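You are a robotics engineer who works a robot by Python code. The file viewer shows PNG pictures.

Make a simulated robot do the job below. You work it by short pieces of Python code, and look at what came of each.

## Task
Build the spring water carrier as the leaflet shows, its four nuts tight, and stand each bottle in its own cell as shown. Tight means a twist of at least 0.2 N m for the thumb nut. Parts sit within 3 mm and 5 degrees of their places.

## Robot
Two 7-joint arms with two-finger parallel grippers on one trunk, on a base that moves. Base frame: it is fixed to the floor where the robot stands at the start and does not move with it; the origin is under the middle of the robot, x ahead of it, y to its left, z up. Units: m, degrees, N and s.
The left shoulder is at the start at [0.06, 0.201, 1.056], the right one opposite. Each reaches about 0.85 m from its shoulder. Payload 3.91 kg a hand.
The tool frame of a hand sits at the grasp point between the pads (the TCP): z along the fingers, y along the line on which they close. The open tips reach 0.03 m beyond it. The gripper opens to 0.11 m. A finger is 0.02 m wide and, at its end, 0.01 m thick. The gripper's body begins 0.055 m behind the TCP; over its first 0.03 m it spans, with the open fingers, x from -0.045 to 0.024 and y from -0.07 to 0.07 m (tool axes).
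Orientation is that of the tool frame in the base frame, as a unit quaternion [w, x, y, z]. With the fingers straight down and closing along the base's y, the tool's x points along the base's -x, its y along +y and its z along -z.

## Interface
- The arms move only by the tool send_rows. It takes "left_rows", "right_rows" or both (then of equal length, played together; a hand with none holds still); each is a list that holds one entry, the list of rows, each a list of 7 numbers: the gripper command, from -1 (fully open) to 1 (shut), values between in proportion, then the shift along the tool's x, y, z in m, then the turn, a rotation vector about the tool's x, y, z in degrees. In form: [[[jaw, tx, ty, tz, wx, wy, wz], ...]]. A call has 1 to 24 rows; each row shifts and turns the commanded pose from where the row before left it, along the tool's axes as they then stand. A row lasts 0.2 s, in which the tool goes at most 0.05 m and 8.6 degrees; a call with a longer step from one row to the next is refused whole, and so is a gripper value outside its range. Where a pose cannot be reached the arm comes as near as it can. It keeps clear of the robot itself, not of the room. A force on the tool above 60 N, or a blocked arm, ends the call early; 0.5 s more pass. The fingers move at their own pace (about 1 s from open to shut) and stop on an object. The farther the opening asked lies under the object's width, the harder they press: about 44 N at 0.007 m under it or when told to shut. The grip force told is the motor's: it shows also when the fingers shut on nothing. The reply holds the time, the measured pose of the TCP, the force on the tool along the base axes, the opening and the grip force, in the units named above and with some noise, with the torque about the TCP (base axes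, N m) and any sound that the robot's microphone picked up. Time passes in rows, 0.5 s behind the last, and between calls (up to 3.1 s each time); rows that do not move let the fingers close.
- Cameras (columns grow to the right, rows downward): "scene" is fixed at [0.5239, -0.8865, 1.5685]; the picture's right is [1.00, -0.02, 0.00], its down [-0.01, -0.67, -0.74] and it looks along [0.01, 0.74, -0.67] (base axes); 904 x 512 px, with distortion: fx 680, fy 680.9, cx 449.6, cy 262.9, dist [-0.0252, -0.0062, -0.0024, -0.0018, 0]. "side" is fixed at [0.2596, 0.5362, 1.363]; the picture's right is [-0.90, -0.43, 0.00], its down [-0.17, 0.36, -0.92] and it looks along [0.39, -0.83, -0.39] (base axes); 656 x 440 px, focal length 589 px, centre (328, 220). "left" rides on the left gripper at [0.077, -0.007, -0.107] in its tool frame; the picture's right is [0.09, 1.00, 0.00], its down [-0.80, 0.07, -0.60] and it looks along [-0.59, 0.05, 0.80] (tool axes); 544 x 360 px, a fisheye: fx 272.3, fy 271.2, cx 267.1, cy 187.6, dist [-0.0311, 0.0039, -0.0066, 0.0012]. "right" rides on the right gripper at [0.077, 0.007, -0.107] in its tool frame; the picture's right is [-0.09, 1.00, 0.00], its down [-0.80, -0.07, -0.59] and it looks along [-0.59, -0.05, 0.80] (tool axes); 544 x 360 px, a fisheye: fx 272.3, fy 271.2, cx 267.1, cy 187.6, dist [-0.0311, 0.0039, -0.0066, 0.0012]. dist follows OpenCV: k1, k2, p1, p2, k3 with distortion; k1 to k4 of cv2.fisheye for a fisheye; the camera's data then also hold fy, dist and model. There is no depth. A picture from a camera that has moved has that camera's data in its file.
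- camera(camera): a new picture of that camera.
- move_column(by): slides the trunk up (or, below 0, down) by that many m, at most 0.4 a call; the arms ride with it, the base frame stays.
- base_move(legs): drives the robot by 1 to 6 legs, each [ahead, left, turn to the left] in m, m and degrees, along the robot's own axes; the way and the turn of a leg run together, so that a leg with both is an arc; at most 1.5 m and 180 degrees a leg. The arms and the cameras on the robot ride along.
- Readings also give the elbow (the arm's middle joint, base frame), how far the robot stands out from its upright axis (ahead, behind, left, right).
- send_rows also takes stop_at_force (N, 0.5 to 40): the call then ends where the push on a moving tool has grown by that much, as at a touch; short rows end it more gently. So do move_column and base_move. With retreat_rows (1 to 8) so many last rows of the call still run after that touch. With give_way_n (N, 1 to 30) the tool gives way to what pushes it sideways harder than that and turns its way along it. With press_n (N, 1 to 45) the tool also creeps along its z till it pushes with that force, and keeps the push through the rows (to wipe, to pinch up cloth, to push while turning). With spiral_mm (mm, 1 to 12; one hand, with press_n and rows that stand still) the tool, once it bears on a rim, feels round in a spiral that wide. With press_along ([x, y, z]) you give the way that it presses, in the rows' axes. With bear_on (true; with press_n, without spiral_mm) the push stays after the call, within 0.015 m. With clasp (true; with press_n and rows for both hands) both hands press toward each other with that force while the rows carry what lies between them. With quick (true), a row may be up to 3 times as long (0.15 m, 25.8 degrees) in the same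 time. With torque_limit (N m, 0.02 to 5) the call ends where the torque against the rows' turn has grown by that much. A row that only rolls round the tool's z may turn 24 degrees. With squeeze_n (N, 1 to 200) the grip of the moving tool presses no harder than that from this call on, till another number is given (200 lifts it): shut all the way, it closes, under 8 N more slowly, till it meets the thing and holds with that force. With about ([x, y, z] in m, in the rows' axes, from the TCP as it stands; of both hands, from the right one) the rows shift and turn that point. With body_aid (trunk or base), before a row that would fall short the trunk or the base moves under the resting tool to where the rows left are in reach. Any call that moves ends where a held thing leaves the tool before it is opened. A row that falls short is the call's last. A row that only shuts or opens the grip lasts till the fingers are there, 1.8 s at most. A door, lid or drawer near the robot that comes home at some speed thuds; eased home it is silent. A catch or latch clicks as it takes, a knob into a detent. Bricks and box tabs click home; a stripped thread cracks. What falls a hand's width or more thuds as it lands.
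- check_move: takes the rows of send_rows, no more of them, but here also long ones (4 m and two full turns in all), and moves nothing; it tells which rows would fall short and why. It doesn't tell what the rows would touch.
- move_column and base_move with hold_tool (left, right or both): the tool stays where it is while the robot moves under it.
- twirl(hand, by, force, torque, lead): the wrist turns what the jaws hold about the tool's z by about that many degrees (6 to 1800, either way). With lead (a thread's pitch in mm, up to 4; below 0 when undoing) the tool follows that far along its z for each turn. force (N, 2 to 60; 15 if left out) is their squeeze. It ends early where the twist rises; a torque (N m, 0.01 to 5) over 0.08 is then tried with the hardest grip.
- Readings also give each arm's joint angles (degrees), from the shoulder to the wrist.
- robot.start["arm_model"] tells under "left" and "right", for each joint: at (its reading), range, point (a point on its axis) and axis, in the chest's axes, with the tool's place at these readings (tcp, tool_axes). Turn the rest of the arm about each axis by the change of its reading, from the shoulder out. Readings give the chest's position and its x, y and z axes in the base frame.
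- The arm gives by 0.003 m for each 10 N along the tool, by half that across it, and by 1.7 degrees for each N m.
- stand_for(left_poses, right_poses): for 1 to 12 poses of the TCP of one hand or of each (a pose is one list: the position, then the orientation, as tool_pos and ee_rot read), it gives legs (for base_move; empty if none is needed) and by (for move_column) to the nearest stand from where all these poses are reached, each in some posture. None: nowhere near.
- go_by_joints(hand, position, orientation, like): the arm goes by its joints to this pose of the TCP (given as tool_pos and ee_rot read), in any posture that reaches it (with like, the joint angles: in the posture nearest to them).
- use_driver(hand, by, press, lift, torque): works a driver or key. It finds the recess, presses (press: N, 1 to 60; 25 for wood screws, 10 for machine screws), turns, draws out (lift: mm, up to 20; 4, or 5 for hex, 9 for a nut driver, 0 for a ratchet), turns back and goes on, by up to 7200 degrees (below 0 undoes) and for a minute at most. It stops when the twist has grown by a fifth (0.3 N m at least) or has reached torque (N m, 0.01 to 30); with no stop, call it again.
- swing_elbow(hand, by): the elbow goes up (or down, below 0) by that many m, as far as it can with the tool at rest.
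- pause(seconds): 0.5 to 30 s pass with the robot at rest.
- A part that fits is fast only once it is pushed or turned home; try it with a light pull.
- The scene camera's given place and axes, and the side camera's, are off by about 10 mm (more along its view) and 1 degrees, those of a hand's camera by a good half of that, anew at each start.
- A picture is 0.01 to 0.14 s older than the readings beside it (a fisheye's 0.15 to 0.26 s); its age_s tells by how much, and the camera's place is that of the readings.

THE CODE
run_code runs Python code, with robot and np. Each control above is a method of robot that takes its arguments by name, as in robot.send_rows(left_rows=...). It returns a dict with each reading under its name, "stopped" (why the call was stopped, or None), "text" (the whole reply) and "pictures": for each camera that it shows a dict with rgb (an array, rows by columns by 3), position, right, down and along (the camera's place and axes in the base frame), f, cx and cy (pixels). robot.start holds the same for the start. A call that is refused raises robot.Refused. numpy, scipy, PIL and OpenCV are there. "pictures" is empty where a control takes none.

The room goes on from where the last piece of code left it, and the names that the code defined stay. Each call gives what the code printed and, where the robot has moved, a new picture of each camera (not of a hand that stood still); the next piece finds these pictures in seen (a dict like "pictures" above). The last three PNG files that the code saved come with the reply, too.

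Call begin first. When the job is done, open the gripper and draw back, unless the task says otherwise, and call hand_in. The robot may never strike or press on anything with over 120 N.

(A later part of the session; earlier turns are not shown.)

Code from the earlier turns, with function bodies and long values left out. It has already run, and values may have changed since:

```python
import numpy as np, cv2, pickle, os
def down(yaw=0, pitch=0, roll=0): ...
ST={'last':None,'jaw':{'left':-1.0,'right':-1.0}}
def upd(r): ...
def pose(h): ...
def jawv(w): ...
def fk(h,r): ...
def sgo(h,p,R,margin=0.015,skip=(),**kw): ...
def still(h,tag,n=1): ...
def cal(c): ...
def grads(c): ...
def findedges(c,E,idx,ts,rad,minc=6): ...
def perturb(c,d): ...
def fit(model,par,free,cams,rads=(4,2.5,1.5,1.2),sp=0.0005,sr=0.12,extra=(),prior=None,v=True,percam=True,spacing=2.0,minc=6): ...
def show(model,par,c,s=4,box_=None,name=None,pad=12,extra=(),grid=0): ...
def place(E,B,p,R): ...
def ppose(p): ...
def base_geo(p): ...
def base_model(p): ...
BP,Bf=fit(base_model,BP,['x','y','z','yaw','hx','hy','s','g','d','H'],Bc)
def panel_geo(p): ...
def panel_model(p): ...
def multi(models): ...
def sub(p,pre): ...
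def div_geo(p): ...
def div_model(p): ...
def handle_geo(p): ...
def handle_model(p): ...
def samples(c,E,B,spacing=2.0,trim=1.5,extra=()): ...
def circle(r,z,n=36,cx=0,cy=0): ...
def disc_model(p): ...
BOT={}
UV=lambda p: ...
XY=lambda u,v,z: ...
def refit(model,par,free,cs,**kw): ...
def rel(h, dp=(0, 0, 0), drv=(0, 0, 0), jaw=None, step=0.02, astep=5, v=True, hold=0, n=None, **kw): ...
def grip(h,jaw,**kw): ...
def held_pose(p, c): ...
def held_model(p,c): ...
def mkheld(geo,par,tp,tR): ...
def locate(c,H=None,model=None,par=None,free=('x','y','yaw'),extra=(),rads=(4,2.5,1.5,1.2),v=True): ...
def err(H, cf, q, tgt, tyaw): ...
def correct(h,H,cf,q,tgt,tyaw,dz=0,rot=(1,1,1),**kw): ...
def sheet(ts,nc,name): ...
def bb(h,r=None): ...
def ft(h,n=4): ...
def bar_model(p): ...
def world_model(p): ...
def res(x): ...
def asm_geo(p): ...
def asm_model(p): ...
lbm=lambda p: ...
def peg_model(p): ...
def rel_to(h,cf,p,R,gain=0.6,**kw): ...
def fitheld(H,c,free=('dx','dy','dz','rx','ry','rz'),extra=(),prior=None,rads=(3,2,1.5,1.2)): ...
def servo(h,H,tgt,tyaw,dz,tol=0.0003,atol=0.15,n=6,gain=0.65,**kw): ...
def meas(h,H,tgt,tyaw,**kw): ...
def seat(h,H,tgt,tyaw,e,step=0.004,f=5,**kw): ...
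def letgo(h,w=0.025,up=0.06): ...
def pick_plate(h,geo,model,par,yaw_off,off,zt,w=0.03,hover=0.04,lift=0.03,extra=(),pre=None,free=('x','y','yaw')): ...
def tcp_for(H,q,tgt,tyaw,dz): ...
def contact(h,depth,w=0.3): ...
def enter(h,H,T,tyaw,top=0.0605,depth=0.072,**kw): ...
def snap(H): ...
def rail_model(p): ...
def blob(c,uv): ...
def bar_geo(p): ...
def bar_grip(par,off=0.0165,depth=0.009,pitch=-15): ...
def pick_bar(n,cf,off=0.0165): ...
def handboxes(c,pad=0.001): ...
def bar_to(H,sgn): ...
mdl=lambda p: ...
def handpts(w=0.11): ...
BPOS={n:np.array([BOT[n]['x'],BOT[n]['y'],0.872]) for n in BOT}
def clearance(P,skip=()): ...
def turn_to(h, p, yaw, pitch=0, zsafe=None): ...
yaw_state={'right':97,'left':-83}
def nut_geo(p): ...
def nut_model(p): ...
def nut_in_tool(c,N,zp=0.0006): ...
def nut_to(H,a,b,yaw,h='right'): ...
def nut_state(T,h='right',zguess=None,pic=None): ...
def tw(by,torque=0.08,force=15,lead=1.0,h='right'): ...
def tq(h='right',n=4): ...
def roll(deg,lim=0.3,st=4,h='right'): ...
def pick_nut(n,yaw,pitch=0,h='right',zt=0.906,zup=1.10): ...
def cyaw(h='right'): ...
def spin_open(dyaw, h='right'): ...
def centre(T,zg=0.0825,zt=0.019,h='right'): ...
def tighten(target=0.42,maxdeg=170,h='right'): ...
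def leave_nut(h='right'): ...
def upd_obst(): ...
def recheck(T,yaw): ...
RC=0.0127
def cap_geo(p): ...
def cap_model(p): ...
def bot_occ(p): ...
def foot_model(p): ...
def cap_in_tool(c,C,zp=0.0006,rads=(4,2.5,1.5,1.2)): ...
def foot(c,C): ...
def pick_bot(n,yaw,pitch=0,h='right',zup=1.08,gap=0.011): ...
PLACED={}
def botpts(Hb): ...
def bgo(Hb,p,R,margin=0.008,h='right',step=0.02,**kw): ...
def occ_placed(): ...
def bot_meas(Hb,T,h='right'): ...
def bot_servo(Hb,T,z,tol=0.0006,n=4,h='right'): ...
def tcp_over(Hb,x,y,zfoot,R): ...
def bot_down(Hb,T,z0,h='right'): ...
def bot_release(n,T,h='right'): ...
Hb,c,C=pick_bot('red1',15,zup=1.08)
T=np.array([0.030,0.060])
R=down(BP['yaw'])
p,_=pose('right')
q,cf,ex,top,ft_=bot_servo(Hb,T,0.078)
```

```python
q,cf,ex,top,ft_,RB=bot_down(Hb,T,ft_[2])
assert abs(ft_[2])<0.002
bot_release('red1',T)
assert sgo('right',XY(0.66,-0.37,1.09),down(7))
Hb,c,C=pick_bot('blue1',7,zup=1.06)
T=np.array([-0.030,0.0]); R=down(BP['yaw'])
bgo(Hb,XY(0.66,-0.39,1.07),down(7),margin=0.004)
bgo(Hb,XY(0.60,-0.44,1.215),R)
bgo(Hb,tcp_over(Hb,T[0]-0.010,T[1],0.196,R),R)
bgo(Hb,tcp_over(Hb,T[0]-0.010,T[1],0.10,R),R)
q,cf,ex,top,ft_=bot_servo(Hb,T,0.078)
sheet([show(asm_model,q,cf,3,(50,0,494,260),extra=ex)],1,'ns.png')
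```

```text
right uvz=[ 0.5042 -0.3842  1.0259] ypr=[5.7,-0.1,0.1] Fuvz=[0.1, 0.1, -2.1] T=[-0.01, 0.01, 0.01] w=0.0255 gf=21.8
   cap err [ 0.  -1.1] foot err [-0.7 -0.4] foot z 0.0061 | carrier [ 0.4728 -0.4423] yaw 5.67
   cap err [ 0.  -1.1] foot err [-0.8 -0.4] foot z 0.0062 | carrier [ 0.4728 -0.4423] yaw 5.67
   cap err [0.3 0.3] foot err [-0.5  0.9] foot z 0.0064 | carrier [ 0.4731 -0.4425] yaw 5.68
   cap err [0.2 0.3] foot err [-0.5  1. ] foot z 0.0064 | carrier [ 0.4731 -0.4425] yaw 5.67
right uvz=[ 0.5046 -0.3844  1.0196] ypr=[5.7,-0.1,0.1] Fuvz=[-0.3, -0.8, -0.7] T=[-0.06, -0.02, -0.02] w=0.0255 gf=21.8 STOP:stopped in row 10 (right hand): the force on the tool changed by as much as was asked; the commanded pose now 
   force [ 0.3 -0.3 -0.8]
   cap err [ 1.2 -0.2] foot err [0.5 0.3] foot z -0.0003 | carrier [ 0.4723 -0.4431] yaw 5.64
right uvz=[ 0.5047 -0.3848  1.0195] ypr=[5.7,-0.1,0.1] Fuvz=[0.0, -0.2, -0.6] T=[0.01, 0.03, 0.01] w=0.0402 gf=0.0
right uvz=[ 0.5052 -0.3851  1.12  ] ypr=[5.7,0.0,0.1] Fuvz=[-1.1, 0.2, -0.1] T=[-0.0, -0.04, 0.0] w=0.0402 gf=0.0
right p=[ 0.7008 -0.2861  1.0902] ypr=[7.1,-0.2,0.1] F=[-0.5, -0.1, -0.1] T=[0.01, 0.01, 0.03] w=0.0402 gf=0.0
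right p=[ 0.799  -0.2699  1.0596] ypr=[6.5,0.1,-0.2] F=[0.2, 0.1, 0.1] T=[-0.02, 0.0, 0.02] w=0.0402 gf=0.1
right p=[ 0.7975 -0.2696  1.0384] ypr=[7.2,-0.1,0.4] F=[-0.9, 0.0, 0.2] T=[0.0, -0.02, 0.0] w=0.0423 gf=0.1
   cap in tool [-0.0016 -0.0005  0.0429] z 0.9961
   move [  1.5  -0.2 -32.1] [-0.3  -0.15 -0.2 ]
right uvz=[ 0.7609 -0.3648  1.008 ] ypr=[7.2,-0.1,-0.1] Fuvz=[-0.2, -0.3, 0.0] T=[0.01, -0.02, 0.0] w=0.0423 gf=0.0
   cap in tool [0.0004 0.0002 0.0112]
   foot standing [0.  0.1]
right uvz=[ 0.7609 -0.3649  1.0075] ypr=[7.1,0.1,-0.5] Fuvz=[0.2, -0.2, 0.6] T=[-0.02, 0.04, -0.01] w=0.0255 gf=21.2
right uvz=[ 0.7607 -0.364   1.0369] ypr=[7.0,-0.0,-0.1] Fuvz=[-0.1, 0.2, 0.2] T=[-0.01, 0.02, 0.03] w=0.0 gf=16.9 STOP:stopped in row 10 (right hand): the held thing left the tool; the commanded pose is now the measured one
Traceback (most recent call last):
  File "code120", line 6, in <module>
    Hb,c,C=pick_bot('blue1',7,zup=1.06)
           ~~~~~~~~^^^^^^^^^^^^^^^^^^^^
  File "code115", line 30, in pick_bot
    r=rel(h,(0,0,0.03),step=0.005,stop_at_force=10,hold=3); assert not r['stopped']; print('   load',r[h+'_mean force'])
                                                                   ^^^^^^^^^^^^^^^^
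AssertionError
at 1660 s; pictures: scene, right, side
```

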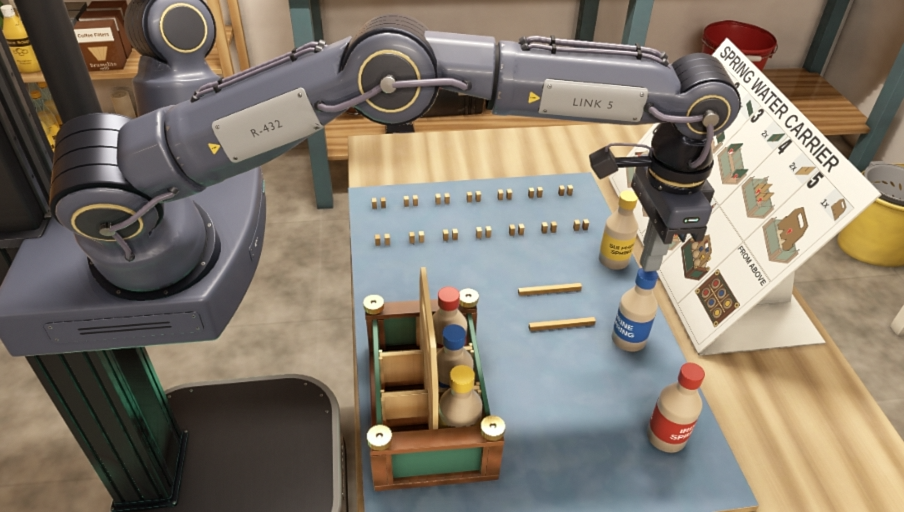

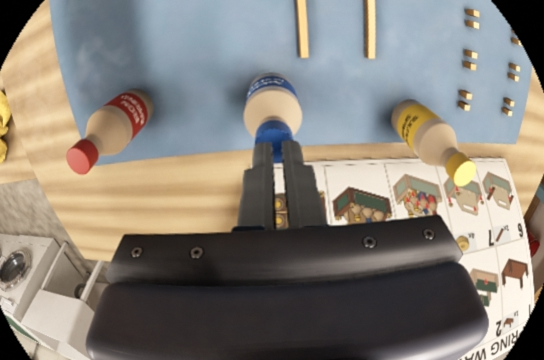

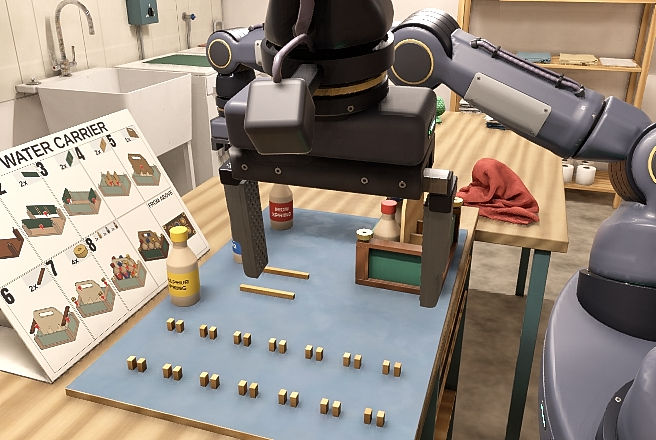

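```python
print(ST['last']['text'][:1500])
r=rel('right',(0,0,0.008),step=0.004,jaw=1.0)
grip('right',jawv(0.042))
c=cal(still('right','b')); C=dict(x=BOT['blue1']['x'],y=BOT['blue1']['y'],z=0.996,yaw=0,r=RC)
C,t=cap_in_tool(c,C,rads=(8,5,2.5,1.5,1.2)); F,d=foot(c,C)
print('moved mm',(np.array([C['x']-BOT['blue1']['x'],C['y']-BOT['blue1']['y']])*1000).round(1),'z',C['z'],'foot',d)
sheet([show(cap_model,C,c,6,(205,45,345,195)),show(foot_model,F,c,6,(205,45,345,195))],2,'bot.png')
```

```text
time: 1659.5
left_tool_pos: [0.3962, 0.2301, 1.2016]
left_ee_rot: [0.065, 0.662, 0.744, -0.057]
left_ft_force: [0.0, 0.1, -0.4]
left_mean force: [-0.02, 0.14, -0.1]
left_ft_torque: [0.02, 0.03, 0.01]
left_gripper_width: 0.1099
left_finger_force: 0.0
left_joint angles: [32.0, -5.2, 28.4, 103.9, -7.9, 79.9, -92.7]
left_elbow: [0.0858, 0.2212, 1.4613]
right_tool_pos: [0.7994, -0.2686, 1.0369]
right_ee_rot: [0.0, -0.061, 0.998, -0.001]
right_ft_force: [-0.4, -0.7, 0.6]
right_mean force: [-0.11, 0.17, 0.16]
right_ft_torque: [-0.01, 0.02, 0.03]
right_gripper_width: 0.0
right_finger_force: 16.9
right_joint angles: [-4.0, 68.4, -33.8, 25.5, 11.4, 86.5, -9.5]
right_elbow: [0.4849, -0.2563, 1.2596]
right joints allow a turn about the tool's z of: [180.0, -170.0]
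trunk travel left (down, up): [-0.582, 0.008]
robot x, y, heading: [0.09, -0.0831, 7.1]
stands out: [0.728, 0.287, 0.394, 0.33]
chest position: [0.0903, -0.0798, 1.1374]
chest axes: [[0.9925, 0.1218, -0.0021], [-0.1218, 0.9925, -0.0002], [0.002, 0.0004, 1.0]]
stopped in row 10 (right hand): the held thing left the tool; the commanded pose is now the measured one
right uvz=[ 0.7596 -0.3644  1.0449] ypr=[7.0,-0.0,-0.1] Fuvz=[0.3, -0.3, -0.5] T=[0.0, 0.0, -0.03] w=0.0 gf=16.9
right uvz=[ 0.7598 -0.3646  1.0445] ypr=[7.0,-0.0,-0.1] Fuvz=[-0.0, -0.3, -0.2] T=[0.01, -0.02, -0.03] w=0.0424 gf=0.1
moved mm [ 0.8 -0.6] z 0.9960489412414806 foot [ 0.236  -0.4249]
at 1662 s; pictures: scene, right, side, bot.png
```

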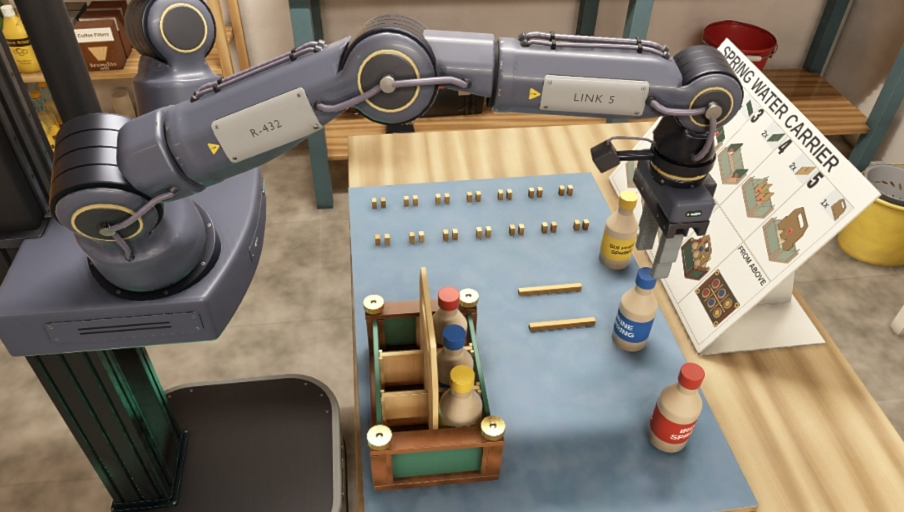

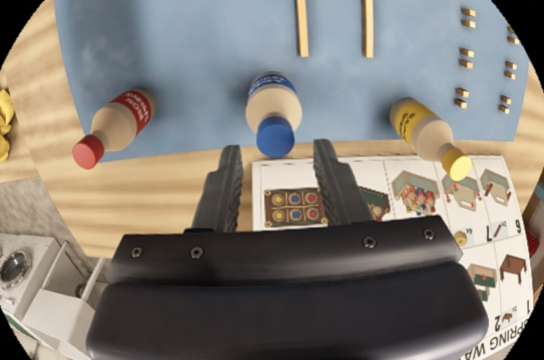

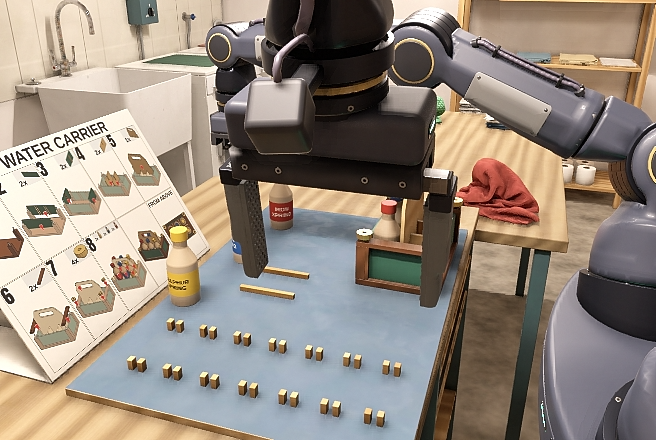

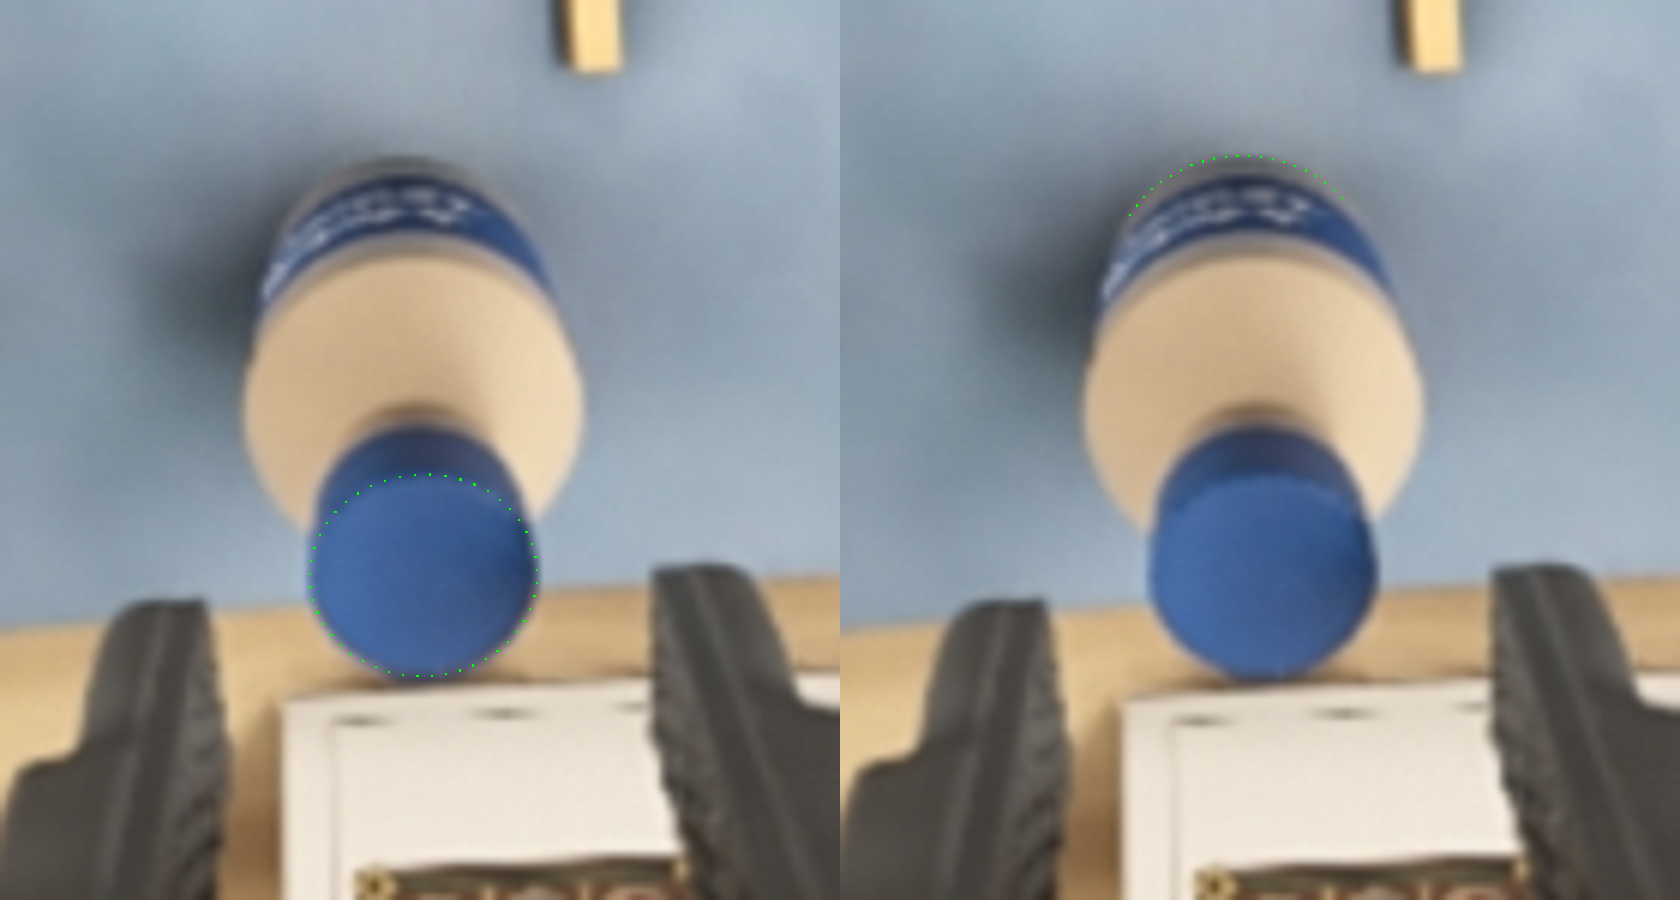

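```python
R=down(7); C['z']=0.996
r=rel_to('right',c,ppose(C)[0]-R[:,2]*0.008,R,step=0.006,stop_at_force=2,hold=2); assert not r['stopped']
for i in range(4):
    c=cal(still('right','bot')); C['z']=0.996; C,t=cap_in_tool(c,C); print('   cap in tool',t)
    if abs(t[0])<0.0008 and abs(t[1])<0.0006: break
    if i<3: rel('right',UV(c['eR']@[t[0]*0.7,t[1]*0.7,0]),hold=2,v=False)
grip('right',1.0,squeeze_n=200)
print(tq('right',2))
def held_cap(t,h='right',zp=0.003):
    c=cal(still(h,'bot')); P=c['ep']+c['eR']@t; C=dict(x=P[0],y=P[1],z=P[2],yaw=0,r=RC)
    C,_=fit(cap_model,C,['x','y','z'],[c],rads=(3,2,1.5,1.2),percam=False,prior={'x':0.0004,'y':0.0004,'z':zp},v=False)
    return c,C,c['eR'].T@(ppose(C)[0]-c['ep'])
t0=t.copy()
for i in range(3):
    r=rel('right',(0,0,0.002),step=0.001,stop_at_force=12,hold=3)
    c,C,t=held_cap(t0); print(i,'cap in tool',t,'cap z %.4f'%C['z'],r['right_mean force'])
```

```text
move [ -0.1  -0.3 -40.6] [ 0.05  0.01 -0.03]
right uvz=[ 0.7594 -0.3644  1.0041] ypr=[7.0,-0.0,-0.1] Fuvz=[0.4, 0.1, -0.0] T=[-0.0, -0.04, 0.03] w=0.0424 gf=0.0
   cap in tool [-0.0002 -0.0011  0.0083]
   cap in tool [-0.0004 -0.0003  0.0088]
right uvz=[ 0.7601 -0.3656  1.0052] ypr=[7.0,-0.1,-0.1] Fuvz=[-0.0, 0.2, -0.0] T=[0.0, 0.02, 0.02] w=0.0251 gf=43.6
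(np.float64(0.01), array([-0.0421, -0.0553, -0.1   ]), np.float64(6.995276752212048))
right uvz=[ 0.7605 -0.3646  1.0065] ypr=[7.0,-0.1,-0.1] Fuvz=[-0.0, 0.2, -2.5] T=[-0.05, 0.03, 0.01] w=0.0251 gf=43.9
0 cap in tool [-0.0003  0.0001  0.0076] cap z 0.9992 [-0.05, 0.22, -2.51]
right uvz=[ 0.7611 -0.3655  1.0105] ypr=[7.0,-0.1,-0.1] Fuvz=[0.1, 0.3, -2.2] T=[0.03, 0.03, 0.0] w=0.0251 gf=43.7
1 cap in tool [-0.0003  0.0001  0.0076] cap z 1.0026 [0.01, 0.33, -2.17]
right uvz=[ 0.7605 -0.3636  1.0117] ypr=[7.0,-0.1,-0.1] Fuvz=[0.2, -0.1, -2.3] T=[-0.0, -0.01, 0.02] w=0.0251 gf=44.3
2 cap in tool [-0.0003  0.0001  0.0076] cap z 1.0039 [0.25, -0.04, -2.31]
at 1674 s; pictures: scene, right, side
```

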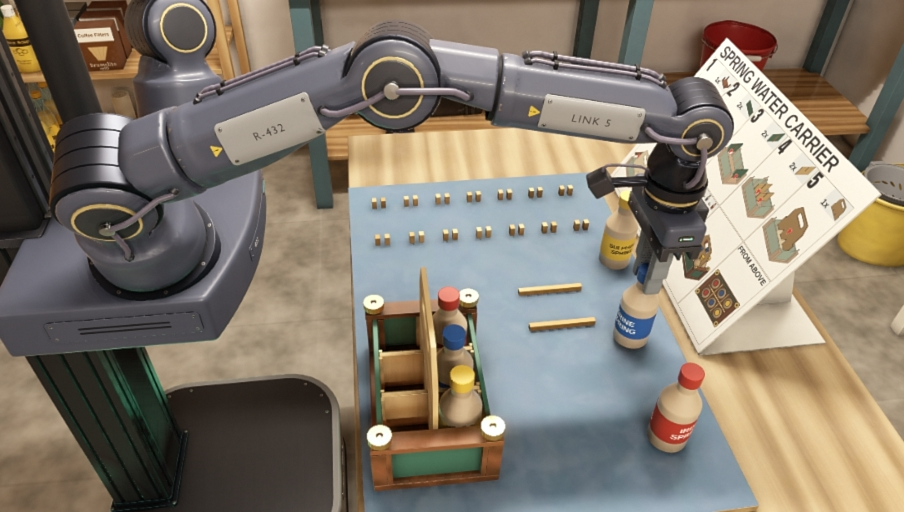

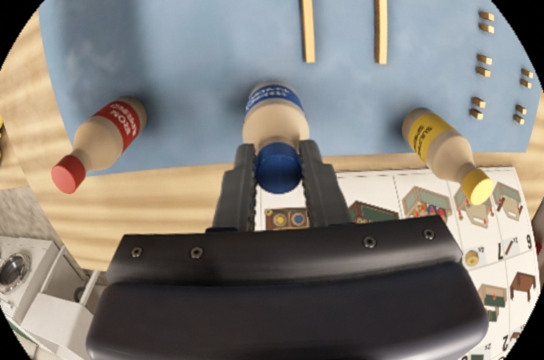

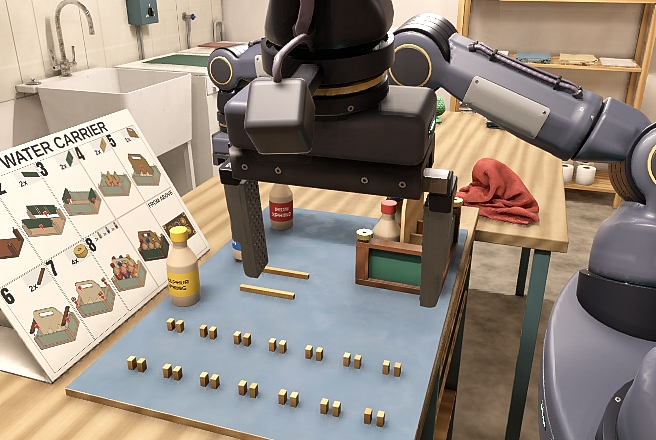

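```python
r=upd(robot.pause(seconds=6)); c,C,t=held_cap(t); print('after 6 s',t,r['right_mean force'])
r=rel('right',(0,0,0.018),step=0.003,stop_at_force=12,hold=3); assert not r['stopped']
c,C,t2=held_cap(t); F,d=foot(c,C); print('lifted',t2,d); assert abs(t2[2]-t[2])<0.001
def mkH(c,t): return {'_geo':bot_occ,'_t':t,'_R':c['eR'].T.copy(),'dx':0,'dy':0,'dz':0,'rx':0,'ry':0,'rz':0}
Hb=mkH(c,t2); BPOS.pop('blue1',None)
R=down(BP['yaw'])
bgo(Hb,XY(0.60,-0.28,1.03),R,step=0.015)
c,C,t2=held_cap(t2); print(t2)
bgo(Hb,XY(0.437,-0.285,1.03),R,step=0.015)
c,C,t2=held_cap(t2); print(t2)
```

```text
after 6 s [-0.0002  0.0002  0.0075] [-0.02, 0.02, -2.31]
right uvz=[ 0.7607 -0.3649  1.03  ] ypr=[7.0,-0.1,-0.1] Fuvz=[-0.2, -0.1, -2.0] T=[0.02, -0.0, 0.01] w=0.0251 gf=44.1
lifted [-0.0001  0.0002  0.0074] [ 0.6089 -0.3861]
right p=[ 0.629  -0.205   1.0305] ypr=[6.1,-0.1,-0.1] F=[0.1, -0.2, -1.7] T=[-0.02, 0.0, 0.02] w=0.0251 gf=43.5
[-0.0001  0.0004  0.0071]
right p=[ 0.4681 -0.2293  1.0273] ypr=[5.3,0.1,0.2] F=[0.0, 0.1, -2.7] T=[0.04, -0.04, 0.04] w=0.0251 gf=43.8
[-0.0002  0.0006  0.0071]
at 1692 s; pictures: scene, right, side
```

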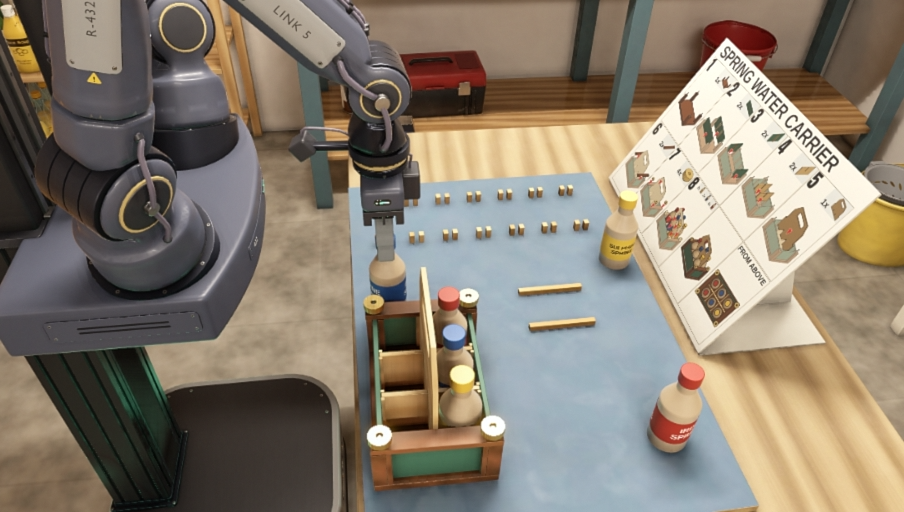

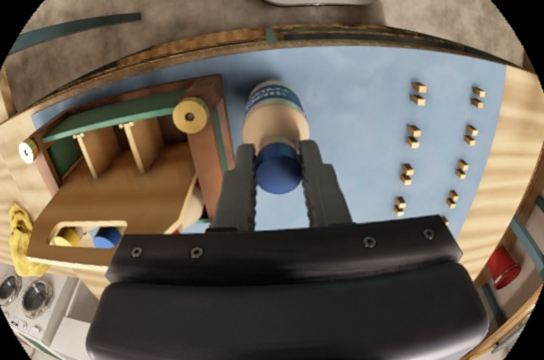

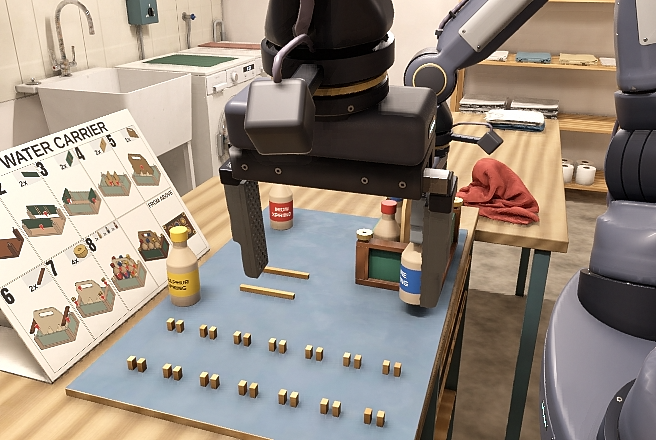

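```python
T=np.array([-0.030,0.0])
bgo(Hb,tcp_over(Hb,-0.041,0.157,0.099,R),R,step=0.015)
bgo(Hb,tcp_over(Hb,-0.041,0.0,0.099,R),R,step=0.015)
q,cf,ex,top,ft_=bot_servo(Hb,T,0.074)
c,C,t2=held_cap(t2); F,d=foot(c,C); print(t2,d)
sheet([show(asm_model,q,cf,3,(50,0,494,260),extra=ex),show(foot_model,F,c,4,(205,45,345,195))],2,'ns.png')
```

```text
right p=[ 0.4666 -0.2293  1.1154] ypr=[5.8,0.0,0.1] F=[-0.2, 0.7, -1.7] T=[0.0, -0.03, 0.02] w=0.0251 gf=44.0
right p=[ 0.4822 -0.3867  1.1141] ypr=[5.8,0.0,0.2] F=[0.0, 0.3, -3.2] T=[0.02, -0.03, -0.01] w=0.0251 gf=44.0
   cap err [-10.2  -1.1] foot err [-9.9 -0.5] foot z 0.0985 | carrier [ 0.4714 -0.4425] yaw 5.65
   cap err [-1.2 -0.3] foot err [-0.7  0.3] foot z 0.0747 | carrier [ 0.4726 -0.4435] yaw 5.67
   cap err [ 0.1 -0.5] foot err [0.6 0.2] foot z 0.0740 | carrier [ 0.4723 -0.4429] yaw 5.66
[-0.0002  0.0007  0.007 ] [0.5367 0.1248]
at 1702 s; pictures: scene, right, side, ns.png
```

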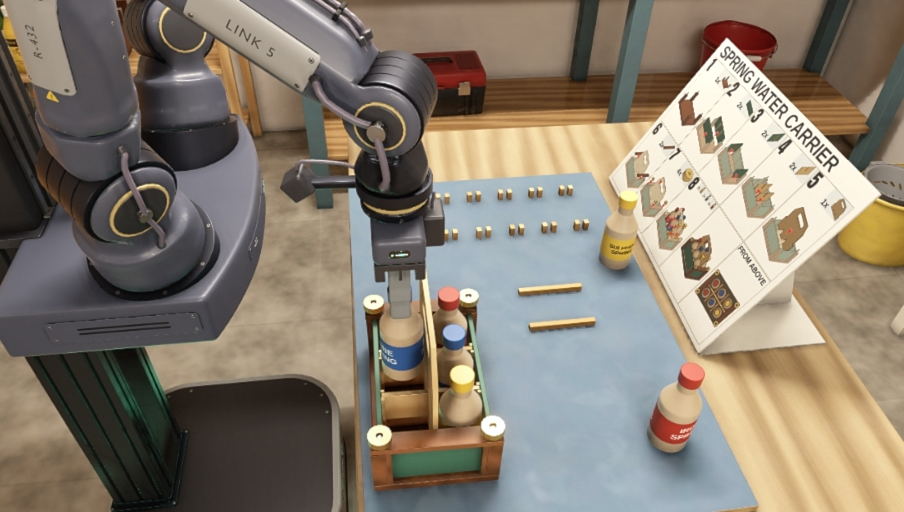

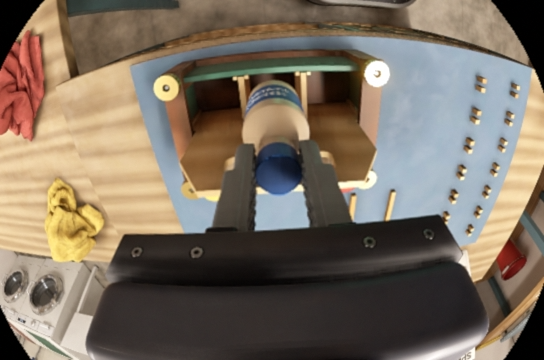

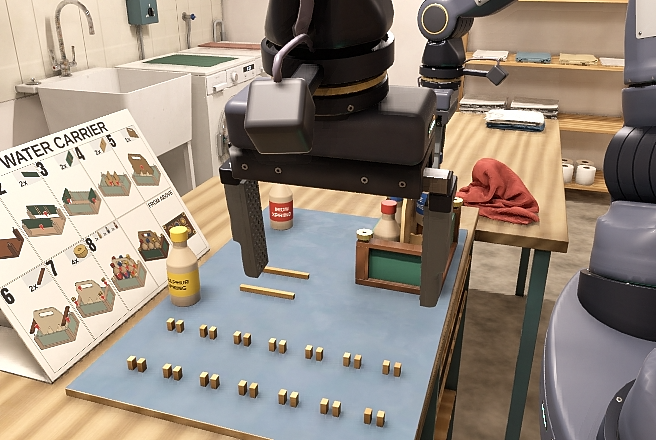

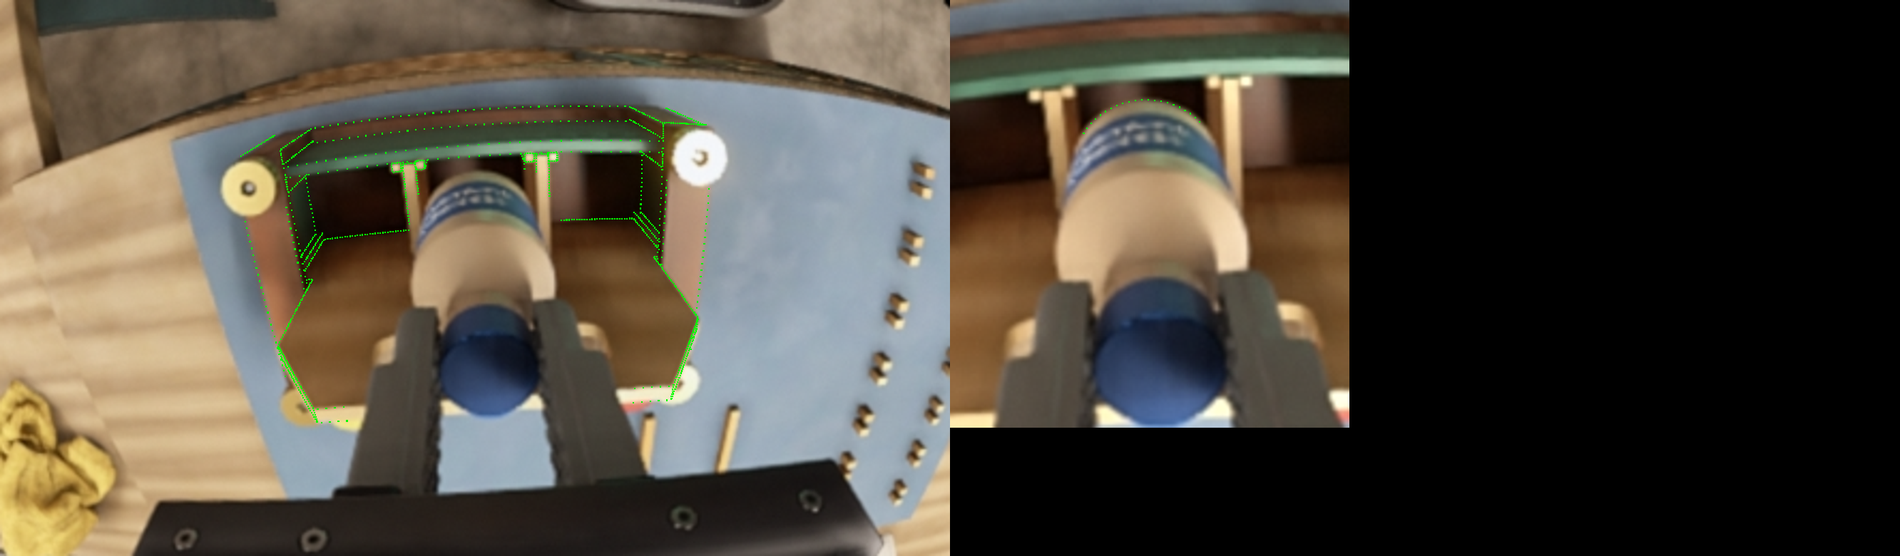

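```python
q,cf,ex,top,ft_,RB=bot_down(Hb,T,ft_[2])
assert abs(ft_[2])<0.002
bot_release('blue1',T)
def pick_bot2(n,yaw,pitch=0,h='right',zup=1.06,gap=0.008):
    C=dict(x=BOT[n]['x'],y=BOT[n]['y'],z=0.996,yaw=0,r=RC); R=down(yaw,pitch)
    p=ppose(C)[0]-R[:,2]*gap
    if zup: turn_to(h,[p[0],p[1],zup],yaw,pitch)
    assert sgo(h,p+[0,0,0.036],R,margin=0.004,jaw=jawv(0.042),step=0.02)
    c=cal(still(h,'bot')); C,t=cap_in_tool(c,C); print('   cap in tool',t,'z',round(C['z'],4)); C['z']=0.996
    r=rel_to(h,c,ppose(C)[0]-R[:,2]*gap,R,step=0.006,stop_at_force=2,hold=2); assert not r['stopped']
    for i in range(4):
        c=cal(still(h,'bot')); C['z']=0.996; C,t=cap_in_tool(c,C); print('   cap in tool',t)
        if abs(t[0])<0.0008 and abs(t[1])<0.0006: break
        if i<3: rel(h,UV(c['eR']@[t[0]*0.7,t[1]*0.7,0]),hold=2,v=False)
    grip(h,1.0,squeeze_n=200); tq(h,1)
    r=rel(h,(0,0,0.005),step=0.001,stop_at_force=12,hold=3); assert not r['stopped']
    c,C,t1=held_cap(t); print('   test lift',t1,r[h+'_mean force']); assert r[h+'_mean force'][2]<-1.6 and abs(t1[2]-t[2])<0.002
    r=rel(h,(0,0,0.02),step=0.003,stop_at_force=12,hold=3); assert not r['stopped']
    c,C,t2=held_cap(t1,zp=0.001); F,d=foot(c,C); print('   lifted',t2,'foot',d.round(1))
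    sheet([show(cap_model,C,c,5,(195,30,365,230)),show(foot_model,F,c,5,(195,30,365,230))],2,'bot.png')
    BPOS.pop(n,None)
    return mkH(c,t2),c,C
assert sgo('right',XY(0.50,-0.35,1.12),down(7))
assert sgo('right',XY(0.68,-0.22,1.08),down(15,10))
Hb,c,C=pick_bot2('yel2',15,10,zup=1.05)
```

```text
right uvz=[ 0.4434 -0.4431  1.0226] ypr=[5.8,0.1,0.2] Fuvz=[-0.4, 0.2, -2.5] T=[-0.0, -0.02, 0.06] w=0.0251 gf=43.3
   cap err [1.  0.2] foot err [1.4 0.7] foot z 0.0061 | carrier [ 0.4722 -0.4431] yaw 5.72
   cap err [0.  0.4] foot err [0.3 0.8] foot z 0.0065 | carrier [ 0.4725 -0.4427] yaw 5.77
   cap err [-0.1 -0.6] foot err [ 0.2 -0.1] foot z 0.0061 | carrier [ 0.4727 -0.4423] yaw 5.71
right uvz=[ 0.441  -0.4424  1.0156] ypr=[5.8,0.0,0.1] Fuvz=[1.1, 0.2, -1.4] T=[-0.02, -0.02, 0.02] w=0.0251 gf=43.8 STOP:stopped in row 8 (right hand): the force on the tool changed by as much as was asked; the commanded pose now l
   force [ 0.1 -0.2 -1.4]
   cap err [-0.4  0.2] foot err [-0.   0.5] foot z 0.0007 | carrier [ 0.4718 -0.443 ] yaw 5.66
right uvz=[ 0.4429 -0.4426  1.0154] ypr=[5.8,0.0,0.1] Fuvz=[-0.1, 0.0, -0.4] T=[-0.01, 0.04, -0.02] w=0.04 gf=0.2
right uvz=[ 0.4409 -0.4435  1.1153] ypr=[5.8,0.0,0.1] Fuvz=[0.0, 0.2, 0.0] T=[-0.01, -0.01, 0.02] w=0.04 gf=0.0
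right p=[ 0.54   -0.2843  1.1216] ypr=[6.5,0.3,-0.1] F=[-0.4, 0.2, -0.3] T=[-0.01, -0.04, -0.03] w=0.04 gf=0.1
right p=[ 0.7021 -0.136   1.0806] ypr=[15.3,9.9,0.2] F=[-0.5, -0.6, 0.6] T=[-0.03, -0.01, -0.02] w=0.04 gf=0.1
right p=[ 0.8064 -0.1059  1.0483] ypr=[14.9,9.9,-0.1] F=[-0.4, -0.5, 0.3] T=[0.02, 0.01, 0.02] w=0.04 gf=0.0
right p=[ 0.8096 -0.1055  1.0396] ypr=[14.9,9.8,-0.4] F=[0.4, 0.7, 0.3] T=[0.0, 0.04, 0.04] w=0.042 gf=0.0
   cap in tool [ 0.0061 -0.0004  0.0425] z 0.9962
   move [ -0.1  -0.6 -35.3] [ 0.31 -0.17  0.04]
right uvz=[ 0.7899 -0.2045  1.0051] ypr=[14.8,9.8,0.5] Fuvz=[-0.4, -0.3, -0.3] T=[0.0, 0.0, 0.03] w=0.042 gf=0.0
   cap in tool [-0.0005  0.0005  0.0086]
right uvz=[ 0.7895 -0.2044  1.0047] ypr=[14.9,10.2,0.2] Fuvz=[-0.4, 0.3, 0.2] T=[-0.01, 0.0, -0.02] w=0.025 gf=44.1
right uvz=[ 0.7896 -0.2036  1.0087] ypr=[14.9,10.0,0.1] Fuvz=[-0.2, 0.2, -2.7] T=[-0.02, 0.03, -0.02] w=0.025 gf=44.6
   test lift [-0.0005  0.0004  0.0092] [-0.19, 0.22, -2.66]
right uvz=[ 0.7907 -0.204   1.0305] ypr=[14.9,10.0,0.1] Fuvz=[-0.1, 0.2, -2.0] T=[0.03, -0.01, -0.01] w=0.025 gf=43.9
   lifted [-0.0006  0.0007  0.0091] foot [1.2 0.7]
at 1735 s; pictures: scene, right, side, bot.png
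```

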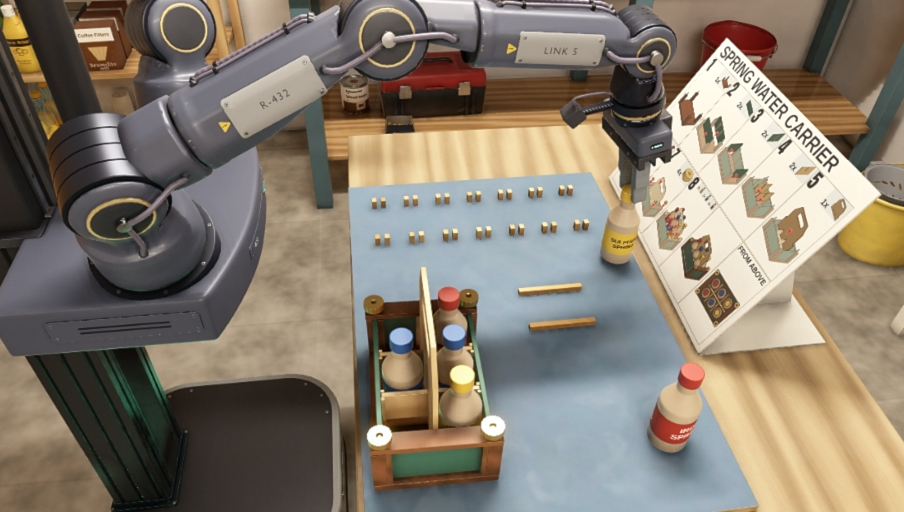

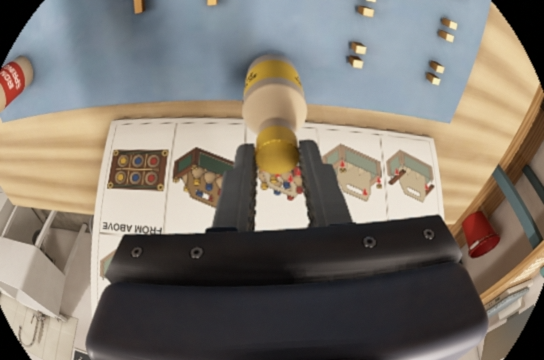

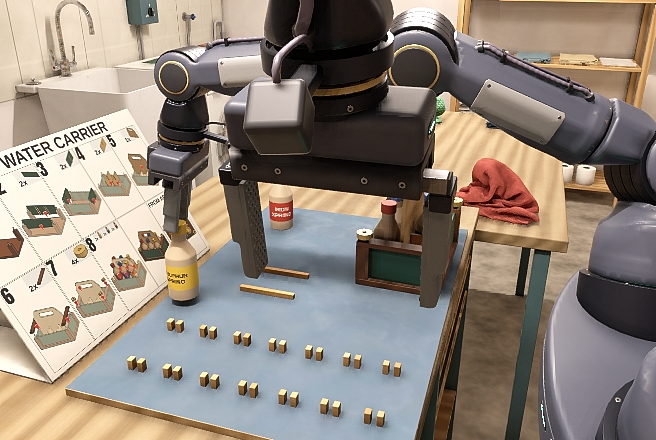

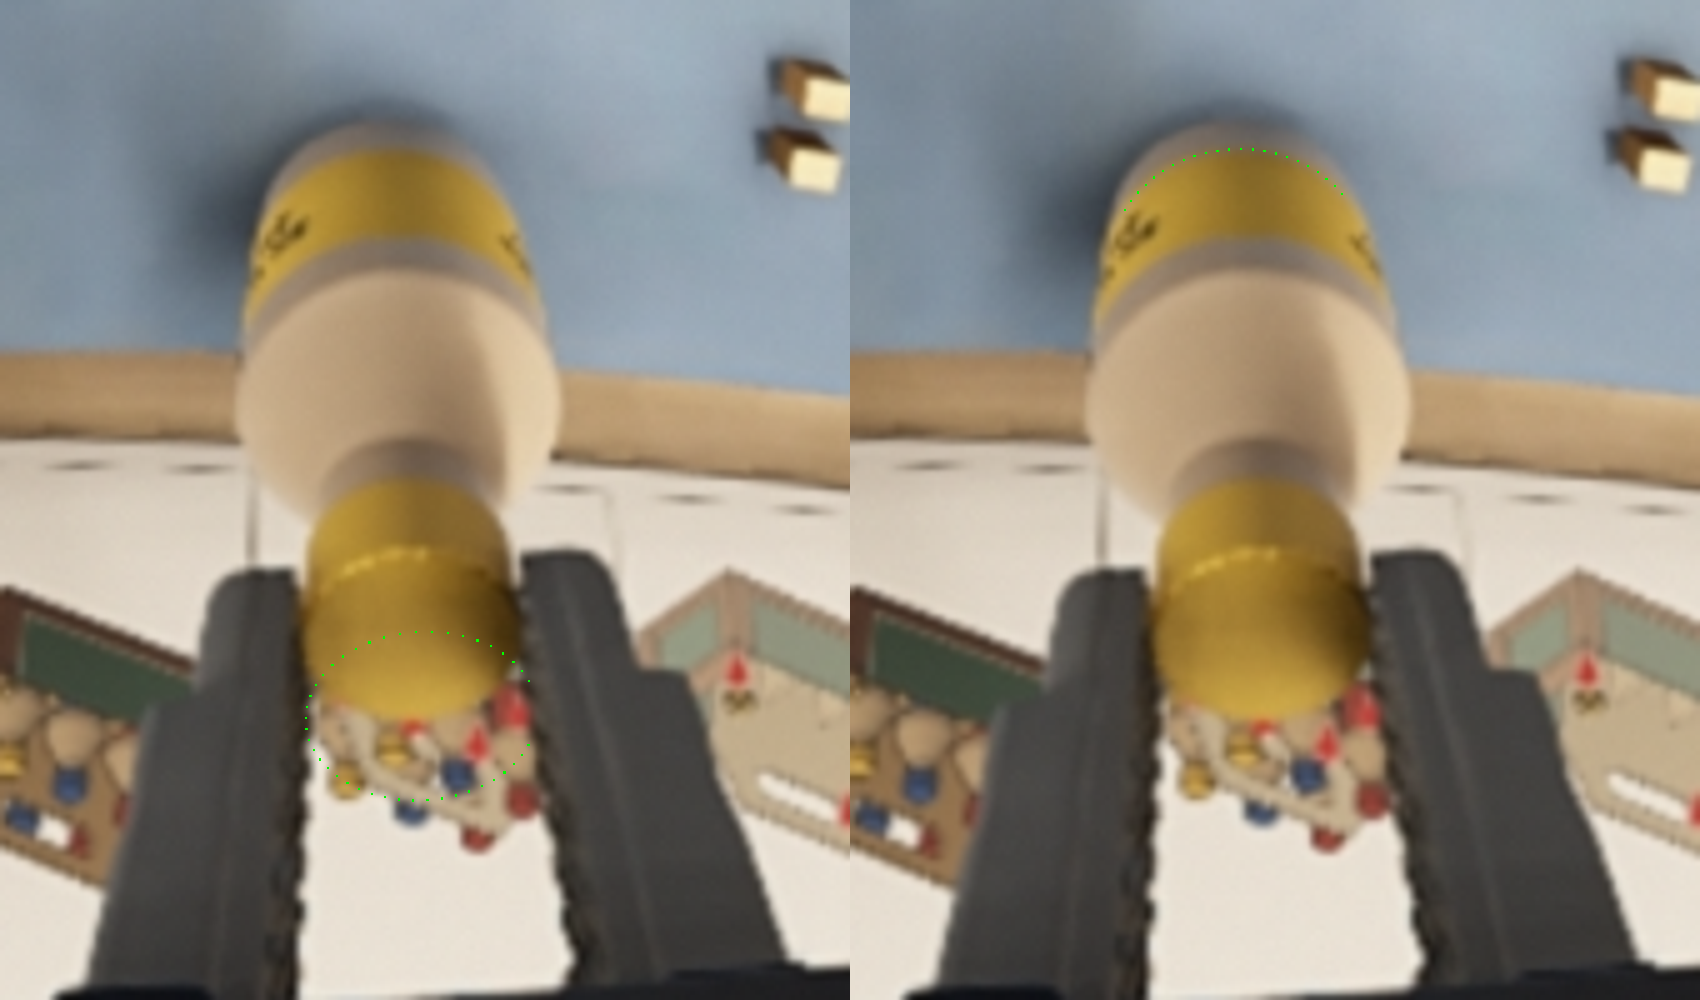

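```python
r=rel('right',(0,0,-0.024),step=0.002,stop_at_force=2,hold=2)
print(r['stopped'],r['right_joint angles'],r['trunk travel left (down, up)'])
print(tq('right',2))
c=cal(still('right','b'))
P=np.array([BOT['yel2']['x'],BOT['yel2']['y'],0.996]); C=dict(x=P[0],y=P[1],z=0.996,yaw=0,r=RC); C,t=cap_in_tool(c,C); F,d=foot(c,C); print(t,d,(ppose(C)[0]-P)*1000)
sheet([show(cap_model,C,c,5,(195,30,365,230)),show(foot_model,F,c,5,(195,30,365,230))],2,'bot.png')
```

```text
right uvz=[ 0.7897 -0.2049  1.0186] ypr=[14.9,10.0,0.1] Fuvz=[0.4, 0.2, -1.6] T=[-0.0, -0.03, 0.03] w=0.025 gf=44.3 STOP:stopped in row 8 (right hand): the force on the tool changed by as much as was asked; the commanded pose now l
stopped in row 8 (right hand): the force on the tool changed by as much as was asked; the commanded pose now lies on the row's line, as far along as the tool got [-17.8, 73.3, -34.4, 30.1, 13.8, 72.4, -4.1] [-0.582, 0.008]
(np.float64(0.0), array([ 0.3952, -0.0636, -2.02  ]), np.float64(14.871200640385029))
[0.0016 0.0004 0.0227] [-0.2491  0.7383] [ 2.1929 -0.9696  0.031 ]
at 1738 s; pictures: scene, right, side, bot.png
```

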